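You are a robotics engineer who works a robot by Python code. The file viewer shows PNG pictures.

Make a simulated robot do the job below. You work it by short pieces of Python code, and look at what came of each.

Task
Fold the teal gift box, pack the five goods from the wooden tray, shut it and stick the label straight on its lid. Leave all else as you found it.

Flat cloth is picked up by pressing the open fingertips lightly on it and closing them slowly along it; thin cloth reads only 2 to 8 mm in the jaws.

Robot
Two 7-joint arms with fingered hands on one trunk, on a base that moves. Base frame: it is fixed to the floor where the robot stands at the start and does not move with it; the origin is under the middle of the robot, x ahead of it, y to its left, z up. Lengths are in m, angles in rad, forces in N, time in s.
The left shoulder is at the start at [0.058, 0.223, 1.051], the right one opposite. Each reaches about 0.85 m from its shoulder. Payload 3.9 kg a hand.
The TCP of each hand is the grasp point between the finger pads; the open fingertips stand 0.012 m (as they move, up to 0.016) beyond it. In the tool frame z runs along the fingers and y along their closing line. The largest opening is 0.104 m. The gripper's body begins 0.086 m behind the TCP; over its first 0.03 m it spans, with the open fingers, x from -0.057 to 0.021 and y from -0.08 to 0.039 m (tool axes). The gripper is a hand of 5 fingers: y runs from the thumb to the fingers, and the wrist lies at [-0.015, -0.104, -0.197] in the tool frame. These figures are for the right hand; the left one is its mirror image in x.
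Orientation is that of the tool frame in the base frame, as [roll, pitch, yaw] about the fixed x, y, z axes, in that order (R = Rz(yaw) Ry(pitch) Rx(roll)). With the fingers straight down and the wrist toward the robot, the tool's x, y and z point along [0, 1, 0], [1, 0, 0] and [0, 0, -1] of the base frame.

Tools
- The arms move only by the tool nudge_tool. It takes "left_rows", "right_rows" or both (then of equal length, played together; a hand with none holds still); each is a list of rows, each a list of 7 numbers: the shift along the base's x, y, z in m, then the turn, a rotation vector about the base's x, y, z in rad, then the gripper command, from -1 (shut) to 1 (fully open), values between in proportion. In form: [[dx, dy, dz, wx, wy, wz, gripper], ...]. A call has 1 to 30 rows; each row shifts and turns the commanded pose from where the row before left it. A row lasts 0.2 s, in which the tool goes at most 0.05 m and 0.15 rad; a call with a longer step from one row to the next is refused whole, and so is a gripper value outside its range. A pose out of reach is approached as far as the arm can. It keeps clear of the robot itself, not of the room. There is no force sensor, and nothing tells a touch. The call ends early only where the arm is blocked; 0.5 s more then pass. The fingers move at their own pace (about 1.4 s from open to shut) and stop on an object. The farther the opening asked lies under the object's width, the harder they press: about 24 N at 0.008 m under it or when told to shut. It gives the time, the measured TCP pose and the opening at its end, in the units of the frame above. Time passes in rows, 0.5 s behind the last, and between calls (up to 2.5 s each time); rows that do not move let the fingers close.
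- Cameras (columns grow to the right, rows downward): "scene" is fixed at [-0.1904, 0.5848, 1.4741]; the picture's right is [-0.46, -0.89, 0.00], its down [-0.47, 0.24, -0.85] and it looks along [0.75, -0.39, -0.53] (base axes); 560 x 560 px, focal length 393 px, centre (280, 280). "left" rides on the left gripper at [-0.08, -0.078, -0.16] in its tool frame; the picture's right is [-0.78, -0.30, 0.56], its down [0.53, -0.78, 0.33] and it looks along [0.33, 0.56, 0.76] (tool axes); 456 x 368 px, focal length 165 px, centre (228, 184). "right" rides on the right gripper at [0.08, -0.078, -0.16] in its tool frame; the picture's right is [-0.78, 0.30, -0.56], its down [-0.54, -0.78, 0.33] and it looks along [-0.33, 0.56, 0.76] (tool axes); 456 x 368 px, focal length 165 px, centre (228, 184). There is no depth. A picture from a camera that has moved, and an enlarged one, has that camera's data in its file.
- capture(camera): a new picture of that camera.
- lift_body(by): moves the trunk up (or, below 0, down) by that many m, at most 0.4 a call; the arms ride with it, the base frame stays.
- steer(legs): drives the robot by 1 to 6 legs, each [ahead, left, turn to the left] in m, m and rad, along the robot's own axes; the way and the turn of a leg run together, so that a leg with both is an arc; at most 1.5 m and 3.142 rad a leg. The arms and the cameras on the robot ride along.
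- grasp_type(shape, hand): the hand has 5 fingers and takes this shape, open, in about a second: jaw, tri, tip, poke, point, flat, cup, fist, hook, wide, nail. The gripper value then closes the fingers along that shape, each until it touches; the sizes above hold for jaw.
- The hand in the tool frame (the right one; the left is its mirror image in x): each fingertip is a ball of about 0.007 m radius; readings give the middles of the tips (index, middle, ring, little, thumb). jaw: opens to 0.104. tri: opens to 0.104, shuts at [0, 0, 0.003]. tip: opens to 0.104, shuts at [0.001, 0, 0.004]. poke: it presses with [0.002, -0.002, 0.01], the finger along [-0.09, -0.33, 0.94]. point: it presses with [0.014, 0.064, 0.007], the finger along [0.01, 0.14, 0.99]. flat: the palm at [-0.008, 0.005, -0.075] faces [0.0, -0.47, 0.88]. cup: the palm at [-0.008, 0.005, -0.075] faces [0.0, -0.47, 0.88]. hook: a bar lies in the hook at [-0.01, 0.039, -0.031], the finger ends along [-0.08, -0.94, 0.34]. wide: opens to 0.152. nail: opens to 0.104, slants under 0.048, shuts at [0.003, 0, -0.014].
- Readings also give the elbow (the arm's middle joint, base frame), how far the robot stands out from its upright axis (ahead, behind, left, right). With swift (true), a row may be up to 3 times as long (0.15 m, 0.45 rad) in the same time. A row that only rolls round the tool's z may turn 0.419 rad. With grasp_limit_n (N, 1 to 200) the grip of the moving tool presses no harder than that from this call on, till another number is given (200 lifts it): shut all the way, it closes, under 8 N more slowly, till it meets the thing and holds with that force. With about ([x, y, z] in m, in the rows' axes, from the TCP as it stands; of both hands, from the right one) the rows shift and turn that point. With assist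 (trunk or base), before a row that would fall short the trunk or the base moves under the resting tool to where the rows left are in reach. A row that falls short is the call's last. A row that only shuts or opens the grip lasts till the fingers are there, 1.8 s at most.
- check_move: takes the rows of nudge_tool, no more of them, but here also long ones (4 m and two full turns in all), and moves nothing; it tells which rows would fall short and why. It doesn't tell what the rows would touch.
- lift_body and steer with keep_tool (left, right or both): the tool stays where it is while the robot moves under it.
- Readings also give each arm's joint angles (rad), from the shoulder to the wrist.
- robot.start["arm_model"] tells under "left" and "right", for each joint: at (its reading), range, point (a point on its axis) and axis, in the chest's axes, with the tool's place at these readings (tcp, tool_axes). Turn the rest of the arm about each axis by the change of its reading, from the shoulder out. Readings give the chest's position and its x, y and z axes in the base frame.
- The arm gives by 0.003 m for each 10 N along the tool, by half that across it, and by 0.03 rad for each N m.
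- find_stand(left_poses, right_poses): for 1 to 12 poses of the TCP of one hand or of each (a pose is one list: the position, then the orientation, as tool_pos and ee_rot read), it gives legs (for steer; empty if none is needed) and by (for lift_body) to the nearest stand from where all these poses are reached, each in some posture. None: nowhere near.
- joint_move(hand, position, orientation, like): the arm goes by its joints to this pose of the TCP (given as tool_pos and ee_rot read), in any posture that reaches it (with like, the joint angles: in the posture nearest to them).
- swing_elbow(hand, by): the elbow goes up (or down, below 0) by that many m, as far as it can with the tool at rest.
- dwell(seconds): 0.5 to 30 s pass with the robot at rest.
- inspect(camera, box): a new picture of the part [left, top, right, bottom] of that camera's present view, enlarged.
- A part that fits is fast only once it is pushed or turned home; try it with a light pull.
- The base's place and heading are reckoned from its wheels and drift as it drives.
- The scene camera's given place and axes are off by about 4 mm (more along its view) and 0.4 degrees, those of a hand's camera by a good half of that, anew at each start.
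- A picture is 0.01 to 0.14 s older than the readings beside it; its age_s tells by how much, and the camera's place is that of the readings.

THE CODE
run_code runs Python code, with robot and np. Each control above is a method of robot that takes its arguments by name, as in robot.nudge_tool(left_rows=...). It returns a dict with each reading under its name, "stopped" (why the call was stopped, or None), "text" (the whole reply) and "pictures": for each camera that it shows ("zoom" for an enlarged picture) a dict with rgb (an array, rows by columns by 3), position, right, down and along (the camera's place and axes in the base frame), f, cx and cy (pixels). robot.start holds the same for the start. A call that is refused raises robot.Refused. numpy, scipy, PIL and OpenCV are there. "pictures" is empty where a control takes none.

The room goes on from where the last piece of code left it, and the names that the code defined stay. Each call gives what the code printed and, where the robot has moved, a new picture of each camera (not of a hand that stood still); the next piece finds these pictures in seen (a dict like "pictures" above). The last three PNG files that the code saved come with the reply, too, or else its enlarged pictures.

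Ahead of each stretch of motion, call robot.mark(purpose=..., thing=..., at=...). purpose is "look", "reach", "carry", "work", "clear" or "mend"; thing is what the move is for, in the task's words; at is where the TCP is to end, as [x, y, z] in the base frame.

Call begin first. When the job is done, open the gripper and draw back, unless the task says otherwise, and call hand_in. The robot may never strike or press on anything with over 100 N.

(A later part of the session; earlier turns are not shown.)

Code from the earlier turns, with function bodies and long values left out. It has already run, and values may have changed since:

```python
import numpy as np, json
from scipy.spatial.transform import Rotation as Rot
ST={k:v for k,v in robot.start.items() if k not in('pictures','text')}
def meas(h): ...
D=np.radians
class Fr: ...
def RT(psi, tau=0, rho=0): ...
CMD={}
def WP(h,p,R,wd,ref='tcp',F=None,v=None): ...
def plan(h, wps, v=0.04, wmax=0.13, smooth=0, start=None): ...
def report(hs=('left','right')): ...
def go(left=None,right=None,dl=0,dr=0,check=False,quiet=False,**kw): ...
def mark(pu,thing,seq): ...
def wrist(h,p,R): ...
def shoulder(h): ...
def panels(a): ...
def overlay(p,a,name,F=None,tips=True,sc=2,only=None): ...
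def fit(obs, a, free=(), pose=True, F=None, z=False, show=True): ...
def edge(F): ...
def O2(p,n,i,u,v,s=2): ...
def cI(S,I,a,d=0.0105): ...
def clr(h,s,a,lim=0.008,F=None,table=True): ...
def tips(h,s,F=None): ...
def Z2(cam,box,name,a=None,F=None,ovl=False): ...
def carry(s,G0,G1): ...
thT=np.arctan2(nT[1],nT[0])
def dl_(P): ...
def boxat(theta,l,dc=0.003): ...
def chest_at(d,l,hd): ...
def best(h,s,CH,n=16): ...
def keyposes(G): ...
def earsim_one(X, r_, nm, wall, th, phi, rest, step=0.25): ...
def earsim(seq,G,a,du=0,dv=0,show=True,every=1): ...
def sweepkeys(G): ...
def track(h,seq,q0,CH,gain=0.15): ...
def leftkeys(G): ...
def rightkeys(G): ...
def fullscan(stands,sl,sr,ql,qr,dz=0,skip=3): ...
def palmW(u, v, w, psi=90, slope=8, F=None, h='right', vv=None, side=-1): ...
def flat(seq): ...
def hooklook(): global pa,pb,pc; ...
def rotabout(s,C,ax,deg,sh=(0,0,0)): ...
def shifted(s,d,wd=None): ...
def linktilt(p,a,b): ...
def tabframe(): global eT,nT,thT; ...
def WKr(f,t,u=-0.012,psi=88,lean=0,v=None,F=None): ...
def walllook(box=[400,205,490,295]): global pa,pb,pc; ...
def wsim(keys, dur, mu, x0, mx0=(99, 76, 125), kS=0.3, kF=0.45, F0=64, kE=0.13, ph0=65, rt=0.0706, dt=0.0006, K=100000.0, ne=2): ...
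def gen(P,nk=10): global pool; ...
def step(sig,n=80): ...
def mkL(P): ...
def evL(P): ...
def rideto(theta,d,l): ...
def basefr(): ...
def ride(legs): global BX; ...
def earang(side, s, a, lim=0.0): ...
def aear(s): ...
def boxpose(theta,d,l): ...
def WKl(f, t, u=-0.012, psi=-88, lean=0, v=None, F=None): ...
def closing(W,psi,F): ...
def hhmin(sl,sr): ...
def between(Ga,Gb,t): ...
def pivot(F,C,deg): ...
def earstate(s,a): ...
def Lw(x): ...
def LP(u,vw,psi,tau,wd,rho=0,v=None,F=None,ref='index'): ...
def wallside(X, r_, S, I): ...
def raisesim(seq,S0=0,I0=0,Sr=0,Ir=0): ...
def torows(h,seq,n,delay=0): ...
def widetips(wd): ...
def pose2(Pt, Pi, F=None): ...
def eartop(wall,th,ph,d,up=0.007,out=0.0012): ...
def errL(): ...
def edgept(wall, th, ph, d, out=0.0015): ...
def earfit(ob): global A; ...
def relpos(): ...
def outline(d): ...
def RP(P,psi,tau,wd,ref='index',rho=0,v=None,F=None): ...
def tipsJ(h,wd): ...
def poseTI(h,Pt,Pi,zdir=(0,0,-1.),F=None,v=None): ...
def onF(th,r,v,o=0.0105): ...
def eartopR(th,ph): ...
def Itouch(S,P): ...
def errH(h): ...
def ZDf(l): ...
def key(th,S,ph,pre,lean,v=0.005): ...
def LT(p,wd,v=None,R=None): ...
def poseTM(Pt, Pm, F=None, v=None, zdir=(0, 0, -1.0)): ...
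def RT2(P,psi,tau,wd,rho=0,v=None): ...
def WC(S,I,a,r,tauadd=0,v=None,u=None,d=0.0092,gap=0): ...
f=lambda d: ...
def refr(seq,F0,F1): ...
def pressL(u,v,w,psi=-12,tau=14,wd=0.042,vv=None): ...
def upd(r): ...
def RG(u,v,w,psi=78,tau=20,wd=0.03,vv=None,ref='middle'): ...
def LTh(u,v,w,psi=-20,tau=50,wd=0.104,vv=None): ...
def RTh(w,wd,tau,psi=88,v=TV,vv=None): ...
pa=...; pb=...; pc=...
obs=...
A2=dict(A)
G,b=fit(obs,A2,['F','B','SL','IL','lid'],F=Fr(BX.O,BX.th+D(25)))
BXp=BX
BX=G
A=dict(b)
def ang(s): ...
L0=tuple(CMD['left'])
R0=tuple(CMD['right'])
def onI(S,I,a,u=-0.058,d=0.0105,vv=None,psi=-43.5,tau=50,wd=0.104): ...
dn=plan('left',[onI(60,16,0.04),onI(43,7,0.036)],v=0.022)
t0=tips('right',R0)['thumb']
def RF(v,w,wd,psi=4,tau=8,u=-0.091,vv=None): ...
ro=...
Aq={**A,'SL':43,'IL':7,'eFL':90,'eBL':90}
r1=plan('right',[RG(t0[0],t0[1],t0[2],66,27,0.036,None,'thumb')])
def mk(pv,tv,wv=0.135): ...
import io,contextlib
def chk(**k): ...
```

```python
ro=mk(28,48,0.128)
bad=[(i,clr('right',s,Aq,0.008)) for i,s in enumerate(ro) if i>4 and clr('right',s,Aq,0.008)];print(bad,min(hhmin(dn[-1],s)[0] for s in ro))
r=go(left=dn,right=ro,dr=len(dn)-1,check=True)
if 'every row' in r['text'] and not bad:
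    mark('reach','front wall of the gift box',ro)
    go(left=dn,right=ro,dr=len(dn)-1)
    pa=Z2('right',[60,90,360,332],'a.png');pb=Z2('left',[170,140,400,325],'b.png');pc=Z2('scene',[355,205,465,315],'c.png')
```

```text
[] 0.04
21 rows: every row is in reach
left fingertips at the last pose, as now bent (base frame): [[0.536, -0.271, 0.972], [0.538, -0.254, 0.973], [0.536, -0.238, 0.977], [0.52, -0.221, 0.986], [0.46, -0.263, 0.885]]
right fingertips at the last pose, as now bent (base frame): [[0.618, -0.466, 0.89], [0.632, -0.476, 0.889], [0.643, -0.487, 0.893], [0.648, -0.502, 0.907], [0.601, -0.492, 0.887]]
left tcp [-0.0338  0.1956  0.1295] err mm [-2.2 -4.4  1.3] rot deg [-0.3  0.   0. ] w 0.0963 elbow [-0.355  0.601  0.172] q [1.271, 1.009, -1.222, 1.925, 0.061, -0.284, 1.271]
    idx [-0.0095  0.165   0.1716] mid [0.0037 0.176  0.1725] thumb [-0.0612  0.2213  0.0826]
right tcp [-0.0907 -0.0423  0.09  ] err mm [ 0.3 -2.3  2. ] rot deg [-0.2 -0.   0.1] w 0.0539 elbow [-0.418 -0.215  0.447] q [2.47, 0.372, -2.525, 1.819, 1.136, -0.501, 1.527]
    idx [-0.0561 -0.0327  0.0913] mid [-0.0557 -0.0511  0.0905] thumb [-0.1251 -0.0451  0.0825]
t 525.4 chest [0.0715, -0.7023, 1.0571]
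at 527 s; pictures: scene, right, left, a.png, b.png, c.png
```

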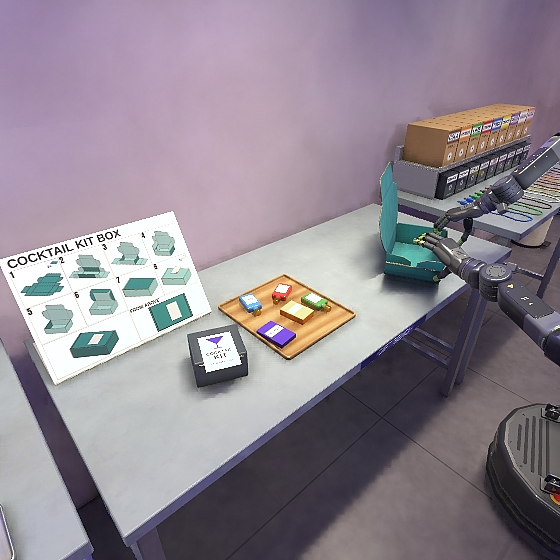

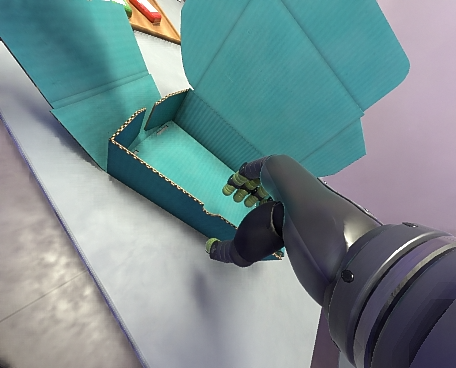

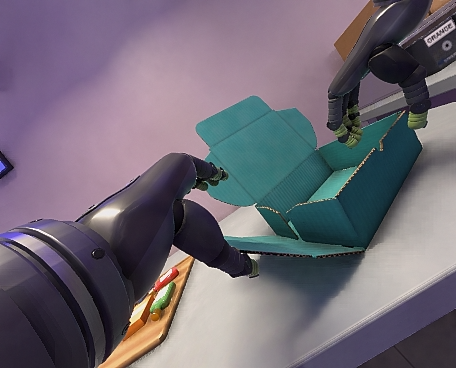

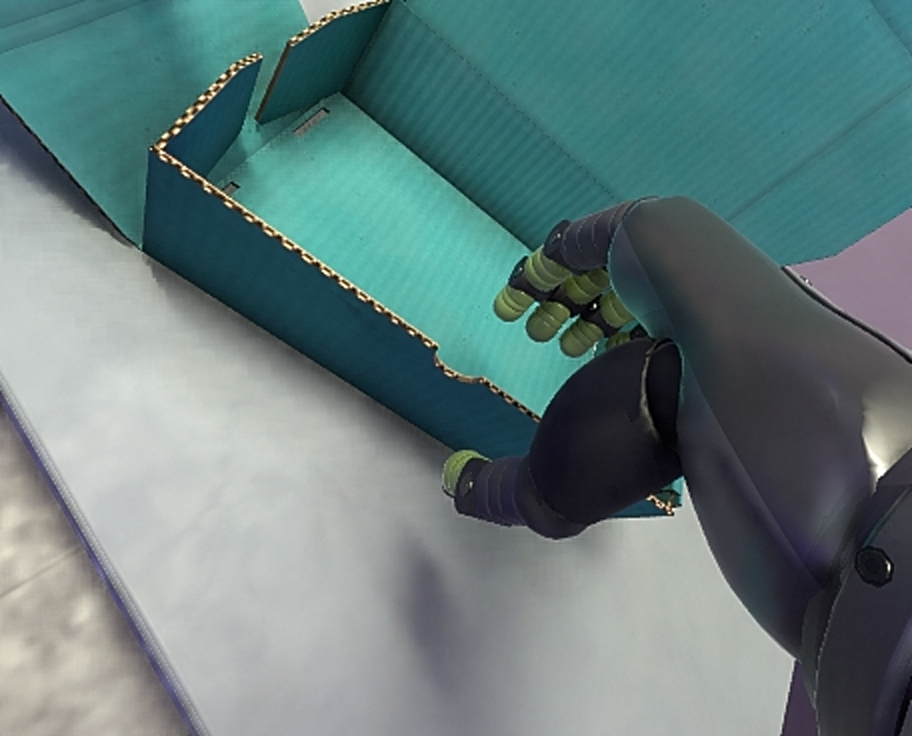

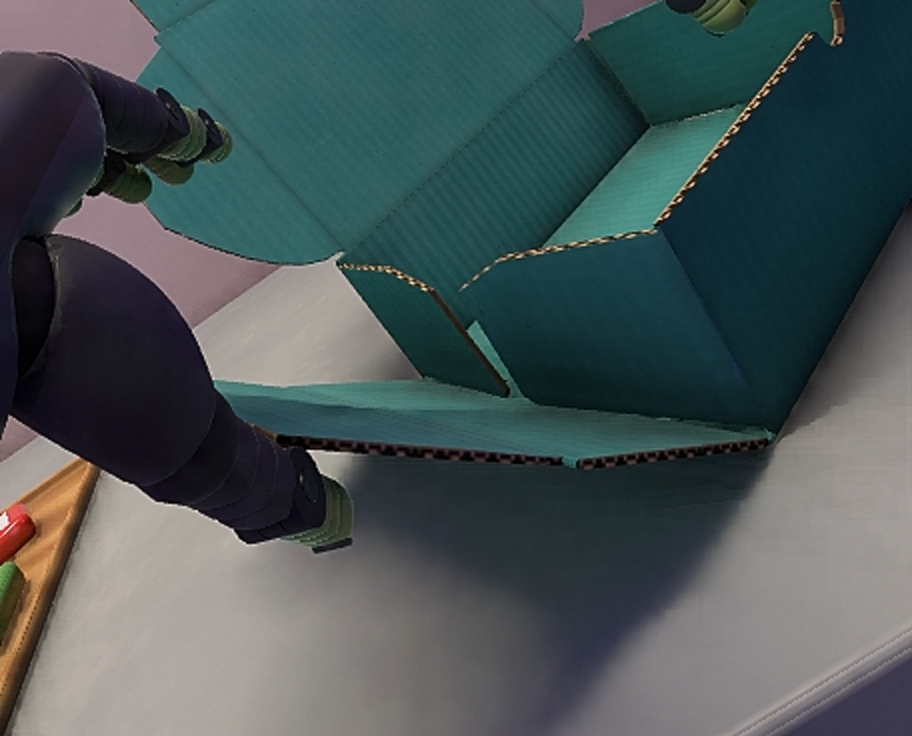

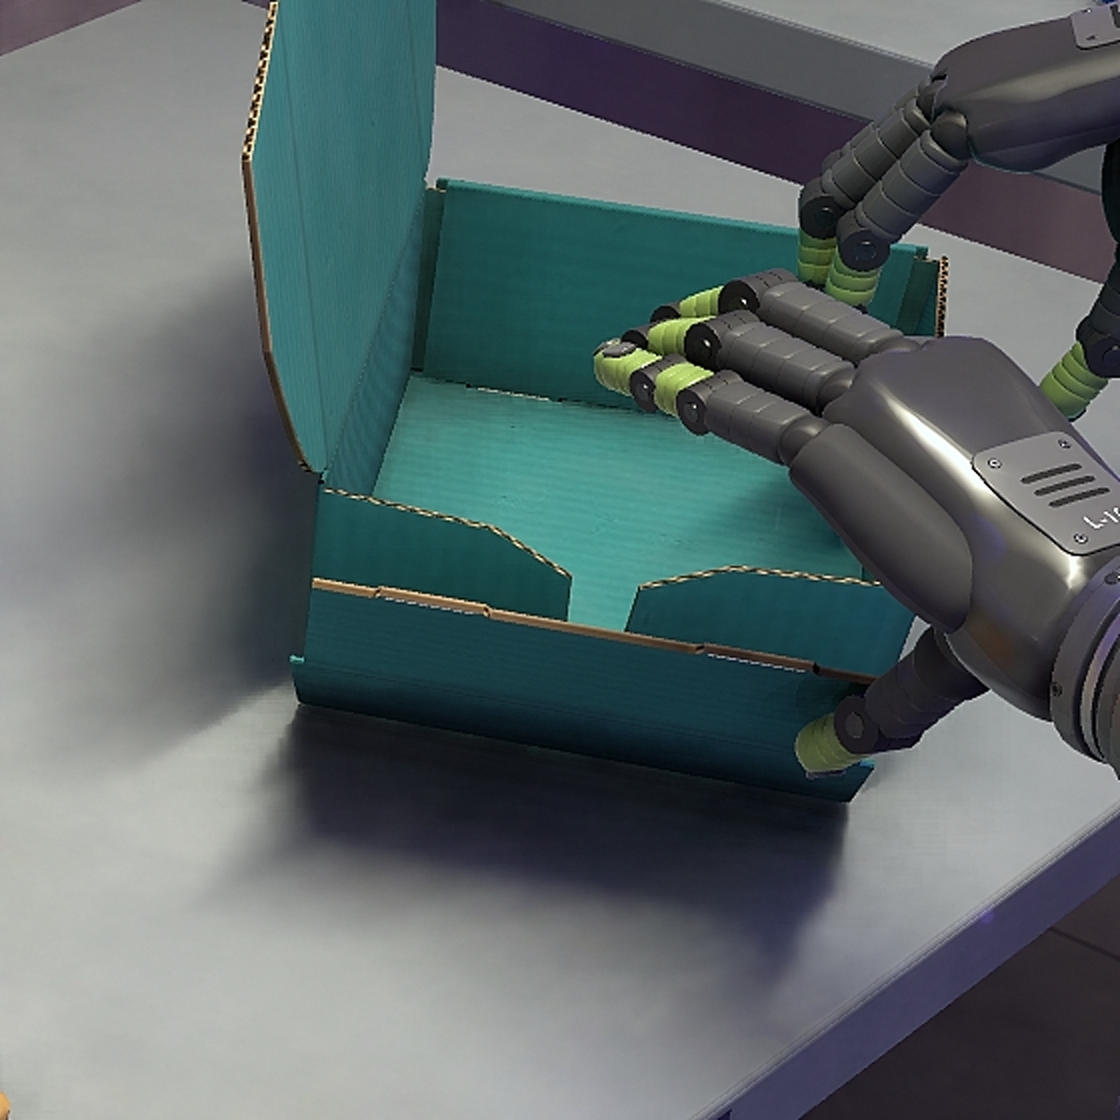

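```python
obs=[O2(pc,'SL',3,300,700),O2(pc,'SL',0,848,796),O2(pc,'SL',2,291,657),O2(pc,'SL',1,873,763),O2(pc,'IL',2,314,579),O2(pc,'B',2,322,482),O2(pc,'IR',3,448,185),O2(pc,'F',3,943,259),O2(pc,'base',3,413,370),O2(pc,'eBL',2,571,574),O2(pc,'eFL',2,639,586),
O2(pa,'F',2,160,147),O2(pa,'base',2,340,93),O2(pa,'eFL',2,262,57),O2(pa,'eBL',2,292,43),O2(pa,'F',3,674,508),O2(pa,'slotL1','c',311,122),
O2(pb,'SL',0,770,434),O2(pb,'SL',1,581,459),O2(pb,'IL',1,277,436),O2(pb,'F',2,655,228),O2(pb,'B',2,340,262),O2(pb,'base',3,648,126),O2(pb,'eFL',2,461,287),O2(pb,'eBL',2,433,286)]
A2=dict(A);A2.update(SL=40,IL=7,eFL=80,eBL=80)
G,b=fit(obs,A2,['F','B','SL','IL','eFL','eBL'])
BX=G;A=dict(b)
report();print(edge(BX),ang(CMD['left']),ang(CMD['right']))
print('shoulders',np.round(BX.b(shoulder('left')),3),np.round(BX.b(shoulder('right')),3))
overlay(pa,A,'a.png');overlay(pb,A,'b.png')
```

```text
shift [ 0.0049 -0.0271 -0.    ] turn 0.18 heading 42.17 {'F': np.float64(85.5), 'B': np.float64(86.2), 'SL': np.float64(37.1), 'IL': np.float64(8.7), 'eFL': np.float64(80.7), 'eBL': np.float64(82.1)} res mm [ 0.5 -2.7  0.8 -0.7 -0.4 -0.2 -0.1  0.1 -1.5  0.   0.8 -1.4  3.2 -2.   2.3 -2.4  1.6 -1.4  0.3 -0.8 -0.3 -0.8 -0.1  0.5 -3.5 -3.7 -0.4 -0.1 -0.9
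  1.   0.3 -1.8  0.1 -0.5  0.  -1.1 -0.2 -0.1  1.3 -0.2 -1.2 -3.6 -2.7 -0.8 -2.5 -0.3 -0.4 -0.4 -0.6  0.1]
left tcp [-0.0381  0.2228  0.1295] err mm [-2.2 -4.4  1.3] rot deg [-0.3  0.   0. ] w 0.0963 elbow [-0.358  0.629  0.172] q [1.271, 1.009, -1.222, 1.925, 0.061, -0.284, 1.271]
    idx [-0.0138  0.1922  0.1716] mid [-0.0005  0.2031  0.1725] thumb [-0.0654  0.2486  0.0826]
right tcp [-0.0956 -0.0149  0.09  ] err mm [ 0.3 -2.3  2. ] rot deg [-0.2 -0.   0.1] w 0.0539 elbow [-0.423 -0.187  0.447] q [2.47, 0.372, -2.525, 1.819, 1.136, -0.501, 1.527]
    idx [-0.061  -0.0054  0.0913] mid [-0.0607 -0.0238  0.0905] thumb [-0.1301 -0.0176  0.0825]
t 525.4 chest [0.0715, -0.7023, 1.0571]
(np.float64(-0.2113084473205008), np.float64(0.49363058530006887)) (-43.7, 50.0) (3.8, 8.0)
shoulders [-0.571  0.4    0.249] [-0.644 -0.04   0.25 ]
at 527 s; pictures: a.png, b.png
```

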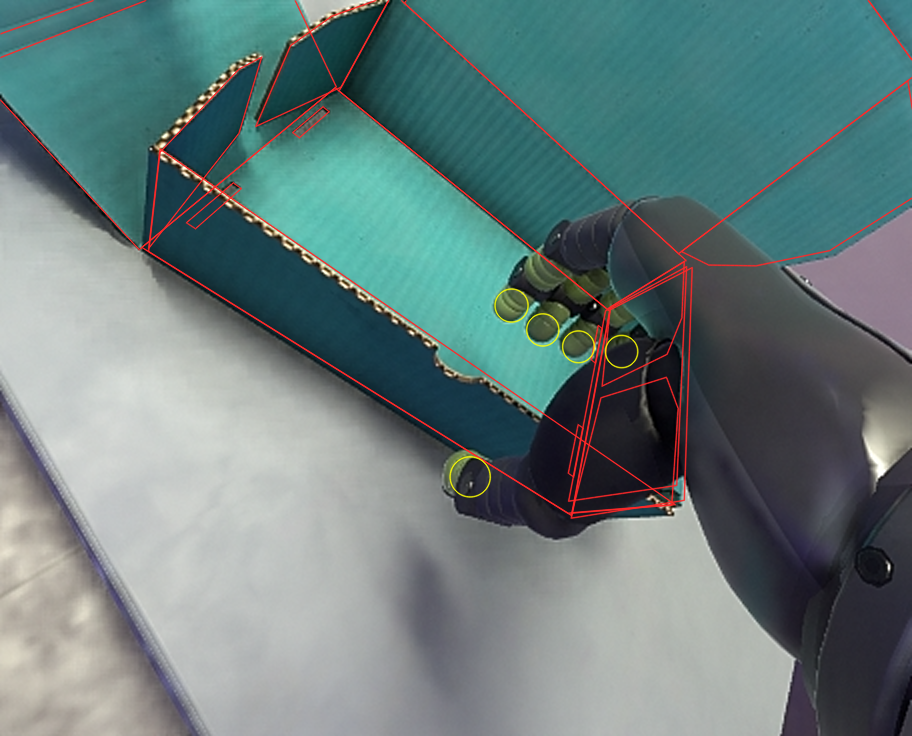

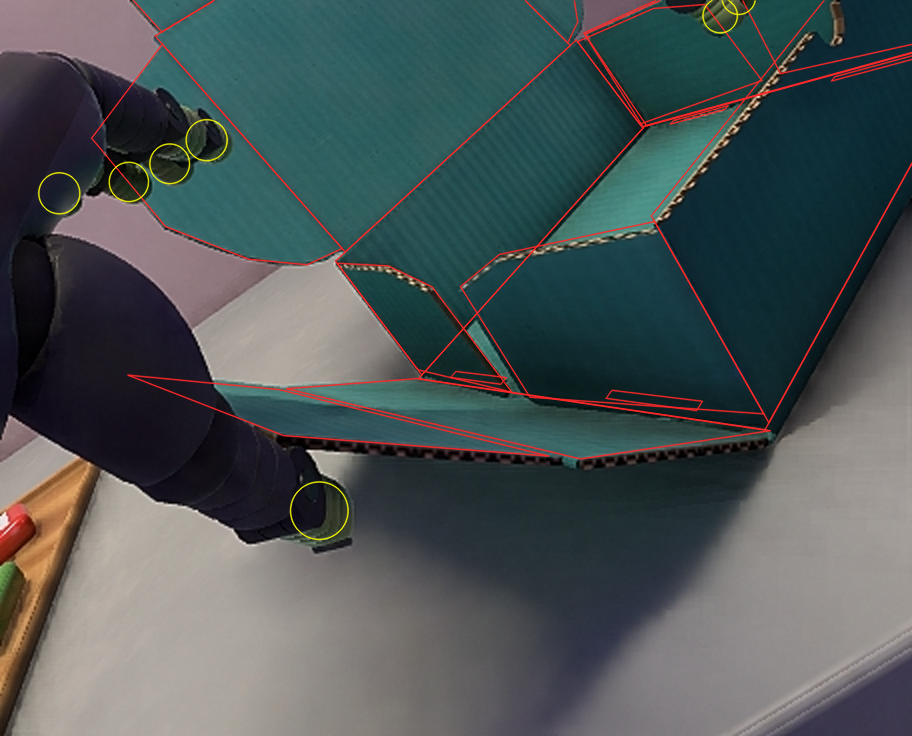

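```python
rp=plan('right',[RF(-0.040,0.075,0.04,1,6,-0.090,0.02),RF(-0.044,0.056,0.02,0,5,-0.0893,0.015),RF(-0.044,0.056,0.0,0,5,-0.0893)]);rp+=[rp[-1]]
for s in rp: print(np.round(BX.b(s[0]),3),round(s[2],3),clr('right',s,A,0.004))
pA=plan('left',[onI(46,12,0.052,-0.057,psi=-48),onI(58,18,0.041,-0.045,psi=-58,wd=0.1),onI(72,24,0.033,-0.03,psi=-70,tau=52,wd=0.09),onI(86,28,0.029,-0.016,psi=-81,tau=54,wd=0.08),onI(90,42,0.027,-0.008,psi=-87,tau=55,wd=0.07)],v=0.02)
pA.append(pA[-1])
SI=np.array([[37,9],[46,12],[58,18],[72,24],[86,28],[90,42]]);tv=[0.253]+[-cI(S,I,a)[0]+0.004 for (S,I),a in zip(SI[1:],(0.052,0.041,0.033,0.029,0.027))]
for s in pA:
    t=tips('left',s)['thumb'];S=np.interp(-t[1],-np.array(tv),SI[:,0]);I=np.interp(-t[1],-np.array(tv),SI[:,1])
    print(t,round(S),round(I),hhmin(s,rp[-1])[0],clr('left',shifted(s,[0,-0.004,0]),{**A,'SL':S,'IL':I,'eFL':88,'eBL':88},0.005),round(np.linalg.norm(wrist('left',*s[:2])-shoulder('left')),3))
print(chk(left=pA,right=rp,dl=len(rp)))
```

```text
[-0.093 -0.028  0.081] 0.046 {}
[-0.09  -0.041  0.072] 0.037 {}
[-0.089 -0.043  0.06 ] 0.025 {}
[-0.089 -0.044  0.056] 0.012 {'index-F': 4}
[-0.089 -0.044  0.056] 0.0 {'thumb-F': 0, 'index-F': -3, 'ring-F': -1, 'little-F': -1, 'middle-F': -2}
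[-0.089 -0.044  0.056] 0.0 {'thumb-F': 0, 'index-F': -3, 'ring-F': -1, 'little-F': -1, 'middle-F': -2}
[-0.059  0.239  0.092] 42 11 0.196 {'thumb-IL': -4} 0.402
[-0.056  0.225  0.103] 47 12 0.186 {'thumb-IL': -5} 0.411
[-0.05   0.209  0.108] 53 16 0.176 {'thumb-IL': 1} 0.431
[-0.043  0.192  0.112] 60 19 0.162 {'thumb-IL': 1} 0.453
[-0.034  0.174  0.115] 68 22 0.147 {'thumb-IL': 0} 0.481
[-0.026  0.156  0.117] 76 25 0.134 {'thumb-IL': 0} 0.511
[-0.017  0.137  0.117] 85 28 0.121 {'thumb-IL': 1} 0.543
[-0.008  0.121  0.113] 90 42 0.111 {'thumb-IL': 0} 0.578
[-0.008  0.121  0.113] 90 42 0.111 {'thumb-IL': 0} 0.578
every row is in reach
at 529 s; pictures: scene
```

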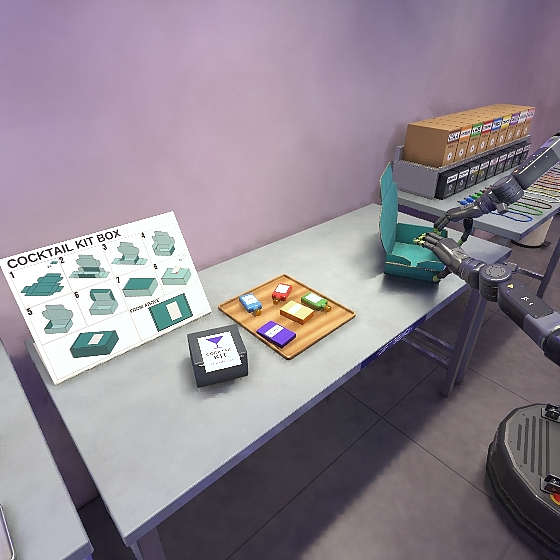

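```python
mark('reach','front wall of the gift box',rp)
go(right=rp,quiet=True,grasp_limit_n=200)
mark('work','left side wall of the gift box',pA)
go(left=pA)
pa=Z2('right',[60,20,300,214],'a.png');pb=Z2('left',[150,120,380,305],'b.png');pc=Z2('scene',[355,205,465,315],'c.png')
```

```text
left tcp [-0.0055  0.0937  0.1502] err mm [ 1.4 -4.6  0.8] rot deg [0.1 0.3 0. ] w 0.0745 elbow [-0.257  0.479  0.231] q [1.677, 0.475, -1.716, 0.955, 0.241, 0.894, 1.325]
    idx [-0.0107  0.0654  0.1821] mid [0.0073 0.0669 0.1821] thumb [-0.0071  0.1152  0.112 ]
right tcp [-0.0884 -0.0471  0.056 ] err mm [ 0.9 -3.1  0. ] rot deg [-0.1 -0.   0.1] w 0.0001 elbow [-0.418 -0.225  0.394] q [2.299, 0.504, -2.389, 1.758, 1.147, -0.637, 1.379]
    idx [-0.0822 -0.039   0.0529] mid [-0.0851 -0.0586  0.0532] thumb [-0.095  -0.0455  0.0529]
t 534.4 chest [0.0721, -0.7027, 1.0571]
at 534 s; pictures: scene, right, left, a.png, b.png, c.png
```

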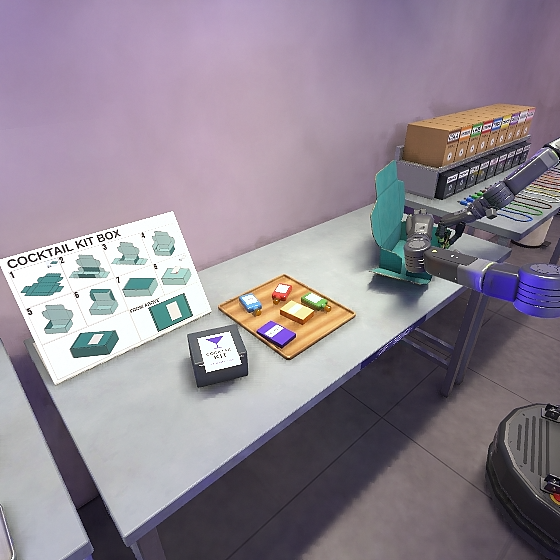

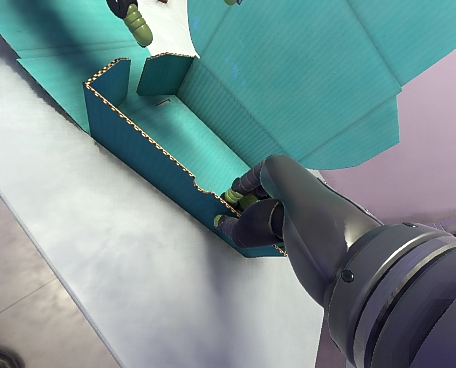

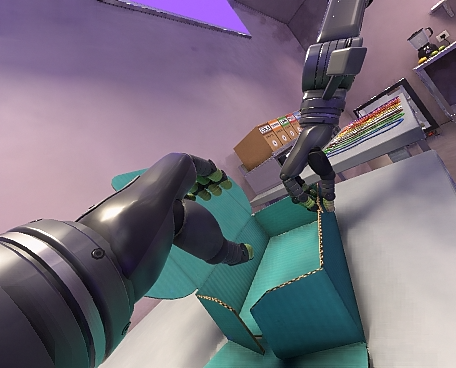

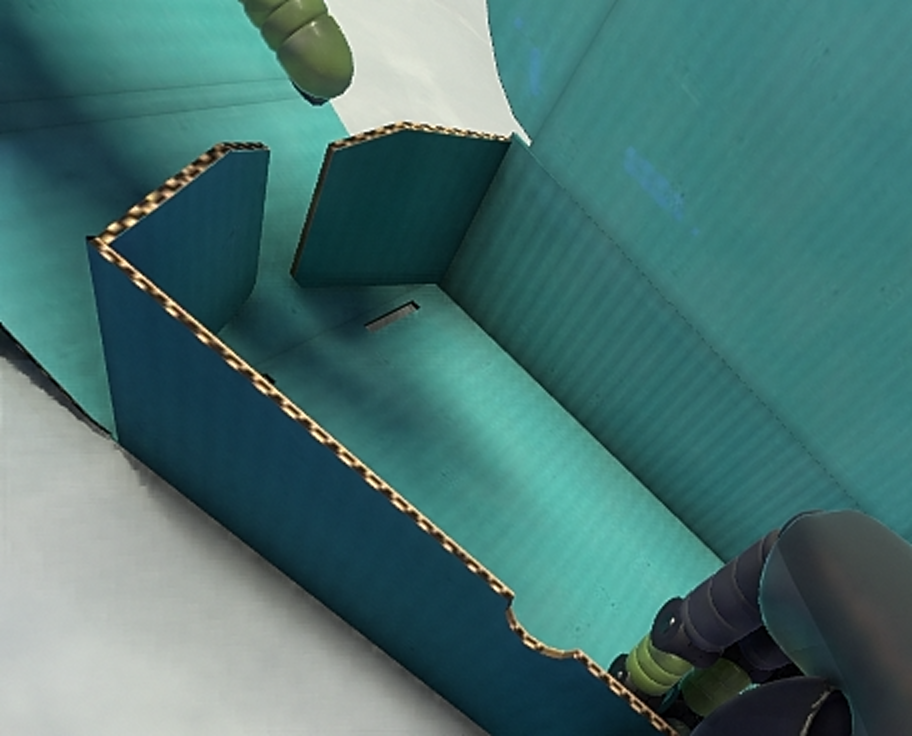

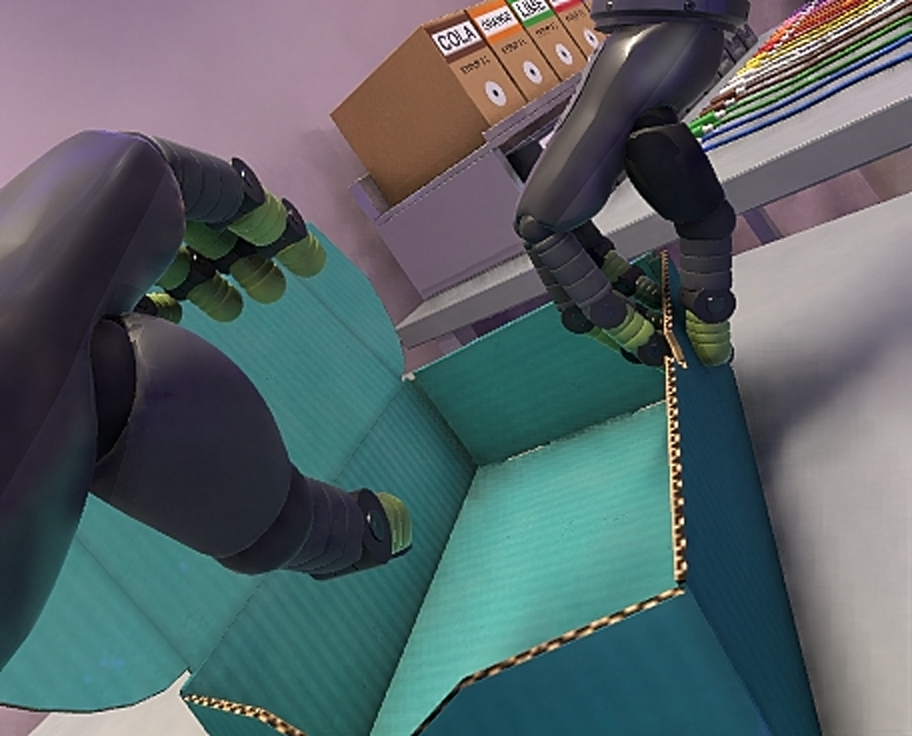

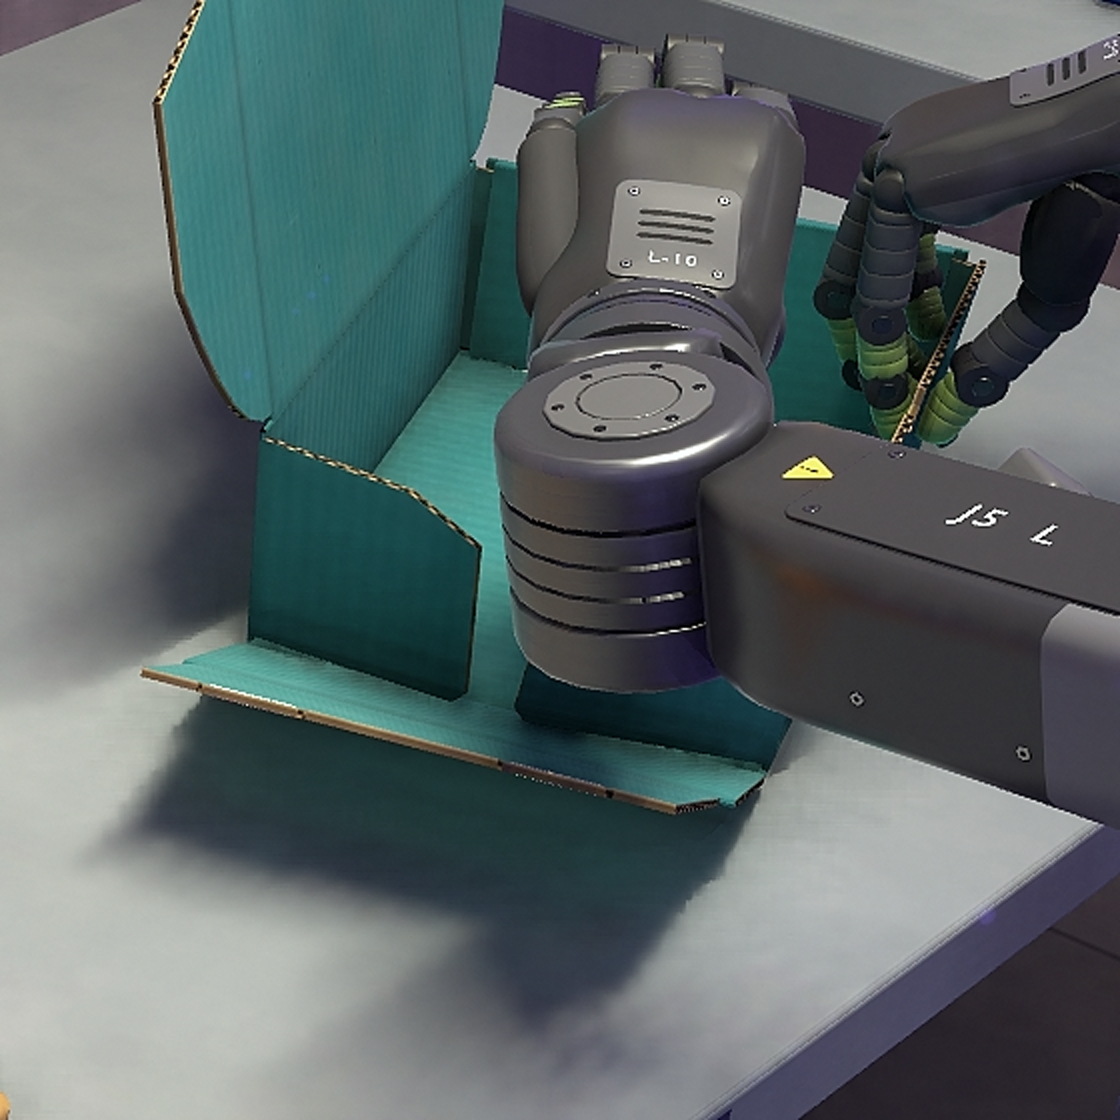

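```python
obs=[O2(pc,'SL',3,247,641),O2(pc,'SL',0,766,772),O2(pc,'SL',1,732,802),O2(pc,'IL',2,142,670),O2(pc,'IL',1,676,805),O2(pc,'B',2,264,430),O2(pc,'IR',3,496,163),O2(pc,'F',3,980,262),O2(pc,'base',3,462,350),O2(pc,'eBL',2,481,546),O2(pc,'eBL',1,466,700),O2(pc,'eFL',1,514,718),
O2(pa,'F',2,102,238),O2(pa,'base',2,437,284),O2(pa,'eFL',2,269,151),O2(pa,'eBL',2,334,147),O2(pa,'eBL',1,294,283),O2(pa,'B',2,513,135),O2(pa,'slotL1','c',392,316),O2(pa,'SL',0,116,436),
O2(pb,'F',2,677,585),O2(pb,'B',2,188,692),O2(pb,'base',3,477,466),O2(pb,'F',3,663,254)]
A2=dict(A);A2.update(SL=27,IL=7,eFL=72,eBL=72)
G,b=fit(obs,A2,['F','B','SL','IL','eFL','eBL'])
BX=G;A=dict(b)
report();print(edge(BX),ang(CMD['left']),ang(CMD['right']))
print('shoulders',np.round(BX.b(shoulder('left')),3),np.round(BX.b(shoulder('right')),3))
print(np.round(BX.b(meas('right')[0]+np.array(ST['right_fingertips'])@meas('right')[1].T),4))
P_=panels(A)
for n in ['SL','IL','eFL','eBL']: print(n,np.round(P_[n],3).tolist())
overlay(pa,A,'a.png');overlay(pc,A,'c.png')
```

```text
shift [ 0.0048 -0.0162 -0.    ] turn -8.6 heading 33.57 {'F': np.float64(85.0), 'B': np.float64(86.1), 'SL': np.float64(21.0), 'IL': np.float64(5.5), 'eFL': np.float64(72.9), 'eBL': np.float64(75.1)} res mm [-0.4 -1.8  0.4 -0.5 -0.4 -0.1 -1.  -1.2 -1.9  0.4  1.4 -1.9  4.2 -1.7  3.9 -1.8  2.5 -2.4  0.1 -1.7 -0.2 -1.4 -0.1 -2.8 -1.1  1.3 -2.9 -2.1 -1.2
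 -0.3 -1.6  0.7 -1.8  0.7 -1.1 -1.2 -0.3  0.1 -1.3  1.4 -2.6 -2.9 -3.2 -1.6 -4.2  1.  -5.4  0.2]
left tcp [-0.0266  0.1071  0.1502] err mm [ 2.  -4.3  0.8] rot deg [0.  0.3 0. ] w 0.0745 elbow [-0.333  0.45   0.231] q [1.677, 0.475, -1.716, 0.955, 0.241, 0.894, 1.325]
    idx [-0.0276  0.0783  0.1821] mid [-0.01    0.0825  0.1821] thumb [-0.0314  0.1281  0.112 ]
right tcp [-0.0875 -0.0445  0.056 ] err mm [ 1.4 -2.9  0. ] rot deg [-0.1 -0.   0.1] w 0.0001 elbow [-0.387 -0.27   0.394] q [2.299, 0.504, -2.389, 1.758, 1.147, -0.637, 1.379]
    idx [-0.0826 -0.0356  0.0529] mid [-0.0825 -0.0554  0.0532] thumb [-0.0943 -0.044   0.0529]
t 534.4 chest [0.0721, -0.7027, 1.0571]
(np.float64(-0.2109059469047219), np.float64(0.31855362018597866)) (-78.4, 55.0) (8.6, 5.0)
shoulders [-0.631  0.325  0.249] [-0.637 -0.121  0.25 ]
[[-0.0826 -0.0356  0.0529]
 [-0.0825 -0.0554  0.0532]
 [-0.0831 -0.0708  0.0566]
 [-0.0826 -0.0862  0.0694]
 [-0.0943 -0.044   0.0529]]
SL [[-0.084, 0.129, 0.003], [-0.084, 0.201, 0.031], [0.084, 0.201, 0.031], [0.084, 0.129, 0.003]]
IL [[-0.08, 0.207, 0.033], [-0.078, 0.274, 0.067], [0.078, 0.274, 0.067], [0.08, 0.207, 0.033]]
eFL [[-0.083, 0.126, 0.006], [-0.009, 0.149, 0.013], [-0.013, 0.149, 0.068], [-0.038, 0.142, 0.078], [-0.089, 0.126, 0.078]]
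eBL [[0.083, 0.126, 0.006], [0.008, 0.146, 0.012], [0.011, 0.146, 0.067], [0.036, 0.14, 0.077], [0.088, 0.126, 0.078]]
at 534 s; pictures: a.png, c.png
```

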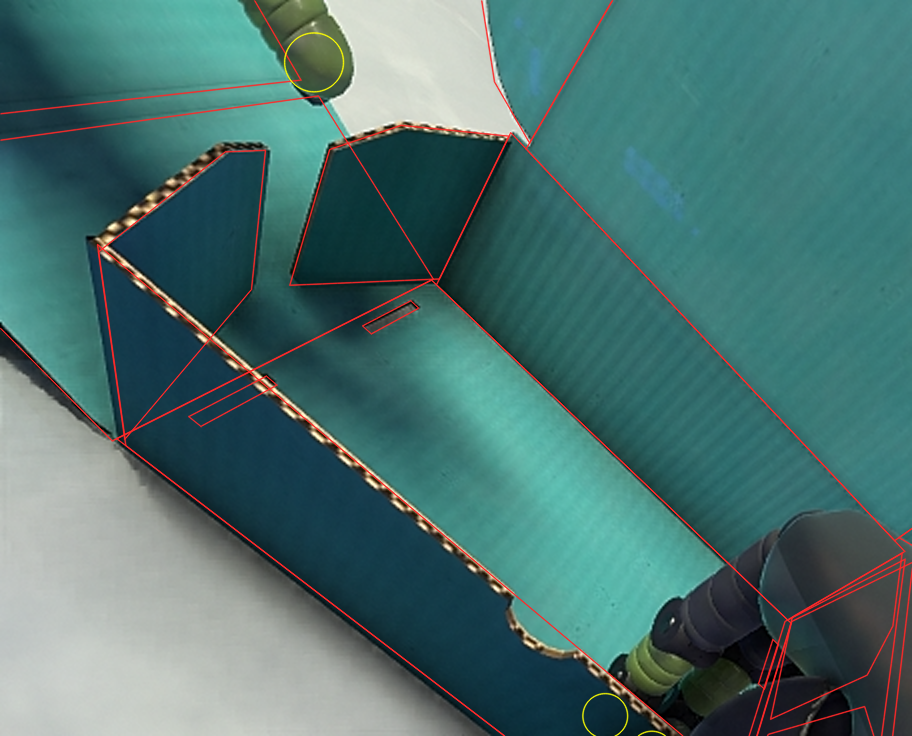

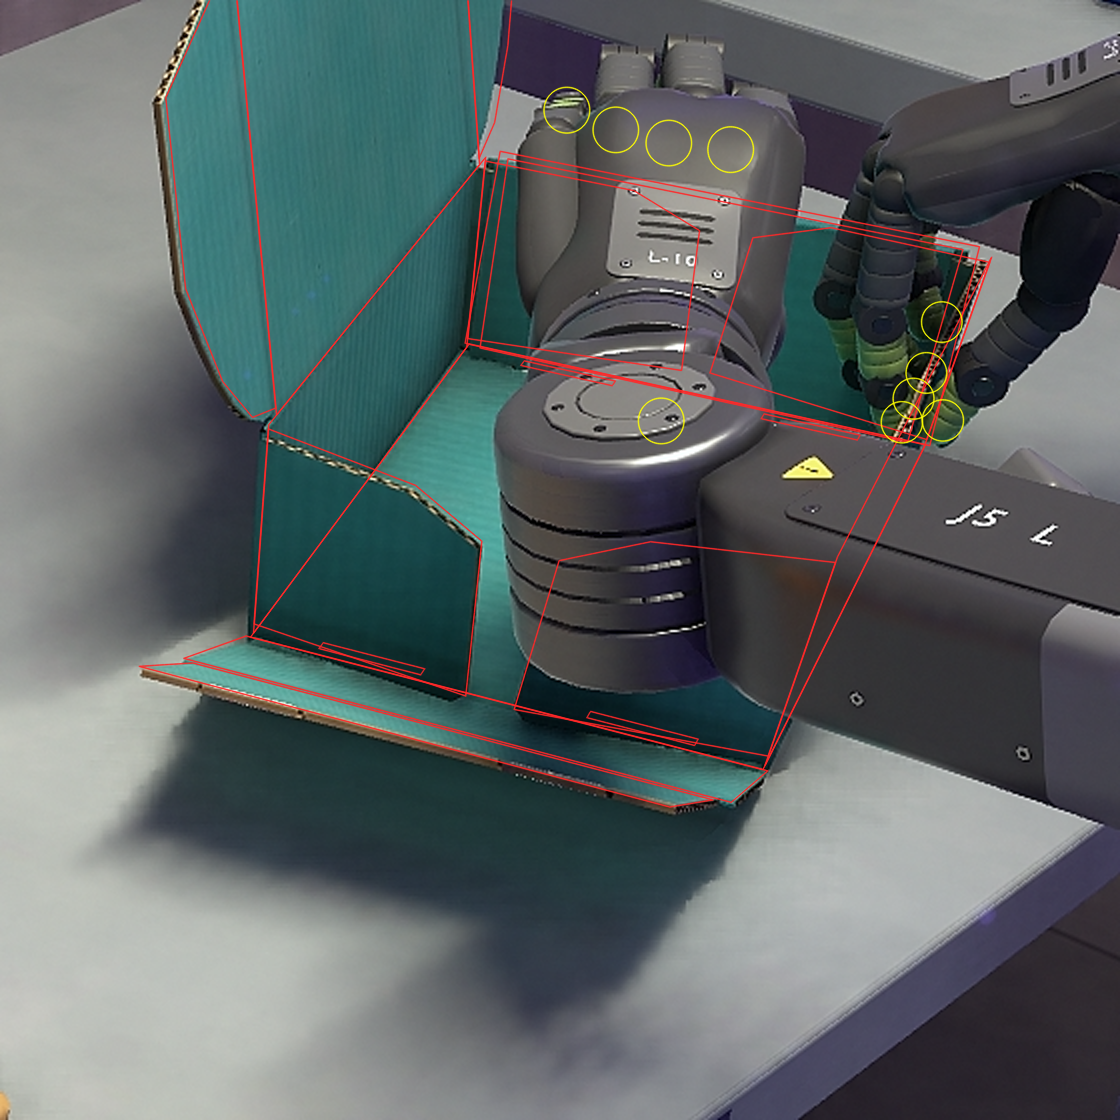

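```python
R0=tuple(CMD['right']);L0=tuple(CMD['left'])
C=np.array([-0.0885,-0.0445,0.056])
def boxmove(deg,sh,C=C,F=None):
    F=F or BX;Rz=Rot.from_euler('z',D(deg)).as_matrix();return Fr(F.w(C+Rz@(-C)+np.array(sh,float)),F.th+D(deg))
N=boxmove(6,[-0.04,0,0])
dr=[carry(R0,BX,boxmove(6*k,[-0.04*k,0,0])) for k in(0.15,0.4,0.65,0.87,1,1)]
print('edge',edge(N),'shoulder',np.round(N.b(shoulder('left')),3),'tray',[np.round(N.b(BXp.w([u,v,0]))[:2],3).tolist() for u,v in((0.025,0.388),(0.042,0.646))])
def thI(S,I,a,u=-0.008,psi=-86,tau=55,wd=0.104,F=None,vv=None,off=0.004):
    for d in np.arange(0.0105,0.05,0.001):
        p=cI(S,I,a,d);s=WP('left',[u,-p[0],p[1]],RT(psi,tau),wd,'thumb',F=F)
        if clr('left',s[:3],{**A,'SL':S,'IL':I},0.0,F=F,table=False).get('thumb-IL',0)>=0: break
    return WP('left',[u,-p[0]+off,p[1]],RT(psi,tau),wd,'thumb',F=F,v=vv)
for S,I,a in((21,5,0.035),(28,12,0.035),(36,17,0.033),(45,20,0.03)):
    print(S,f(tips('left',thI(S,I,a,F=N)[:3],N))['thumb'])
def LTN(u,v,w,psi=-86,tau=55,wd=0.104,vv=None): return WP('left',[u,v,w],RT(psi,tau),wd,'thumb',F=N,v=vv)
ap=plan('left',[LTN(-0.005,0.25,0.115,-84),LTN(-0.008,0.308,0.085),LTN(-0.008,0.312,0.04),LTN(-0.008,0.275,0.02,vv=0.025)],v=0.042,smooth=1)
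for s in ap: print(f(tips('left',s,N))['thumb'],clr('left',s,A,0.012,F=N),round(np.linalg.norm(wrist('left',*s[:2])-shoulder('left')),3),np.round(N.b(wrist('left',*s[:2])),3))
lf=plan('left',[thI(21,5,0.035,F=N),thI(28,12,0.035,F=N),thI(36,17,0.033,F=N),thI(45,20,0.03,F=N)],v=0.014,start=ap[-1])
print(len(ap),len(lf),chk(left=ap+lf,right=dr))
```

```text
edge (np.float64(-0.16947185248479232), np.float64(0.4383338580369662)) shoulder [-0.55   0.375  0.249] tray [[0.143, 0.402], [0.252, 0.637]]
21 [-0.008, 0.259, 0.014]
28 [-0.008, 0.249, 0.046]
36 [-0.008, 0.231, 0.07]
45 [-0.008, 0.213, 0.085]
[0.016, 0.162, 0.114] {} 0.565 [0.011 0.358 0.182]
[0.006, 0.201, 0.114] {} 0.555 [0.002 0.395 0.187]
[-0.002, 0.24, 0.111] {} 0.55 [-0.006  0.431  0.188]
[-0.006, 0.276, 0.1] {} 0.554 [-0.008  0.465  0.178]
[-0.007, 0.301, 0.078] {} 0.564 [-0.006  0.491  0.156]
[-0.008, 0.307, 0.051] {} 0.57 [-0.006  0.496  0.129]
[-0.008, 0.294, 0.032] {} 0.572 [-0.006  0.484  0.11 ]
[-0.008, 0.275, 0.02] {} 0.571 [-0.006  0.465  0.098]
8 8 every row is in reach
at 534 s; pictures: scene
```

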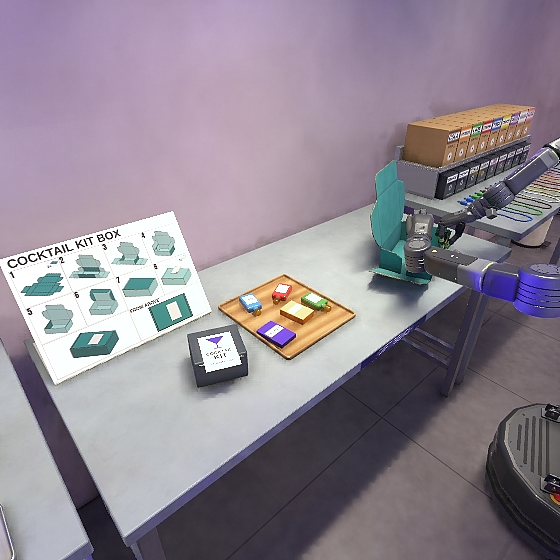

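```python
ap2=ap+[ap[-1]]
mark('mend','left side wall of the gift box',ap2)
go(left=ap2,right=dr,quiet=True)
BX=N;report()
pa=Z2('right',[40,0,280,194],'a.png',ovl=True);pb=Z2('left',[170,130,400,315],'b.png',ovl=True);pc=Z2('scene',[355,205,465,315],'c.png',ovl=True)
```

```text
left tcp [-0.0027  0.2399  0.0732] err mm [ 3.  -3.1  3. ] rot deg [-0.1  0.2 -0.2] w 0.1031 elbow [-0.282  0.548  0.192] q [1.532, 0.742, -1.702, 0.995, 0.202, 1.159, 1.215]
    idx [-0.0062  0.2058  0.1155] mid [0.0108 0.2041 0.1195] thumb [-0.0055  0.2714  0.0237]
right tcp [-0.0882 -0.0437  0.0591] err mm [ 0.7 -2.1  3.1] rot deg [ 0.1  0.2 -0.1] w 0.0001 elbow [-0.388 -0.284  0.372] q [2.26, 0.658, -2.258, 1.915, 1.082, -0.721, 1.278]
    idx [-0.0832 -0.0379  0.0565] mid [-0.0833 -0.0545  0.0562] thumb [-0.0941 -0.0444  0.0567]
t 537.2 chest [0.0723, -0.7028, 1.0565]
at 537 s; pictures: scene, right, left, a.png, b.png, c.png
```

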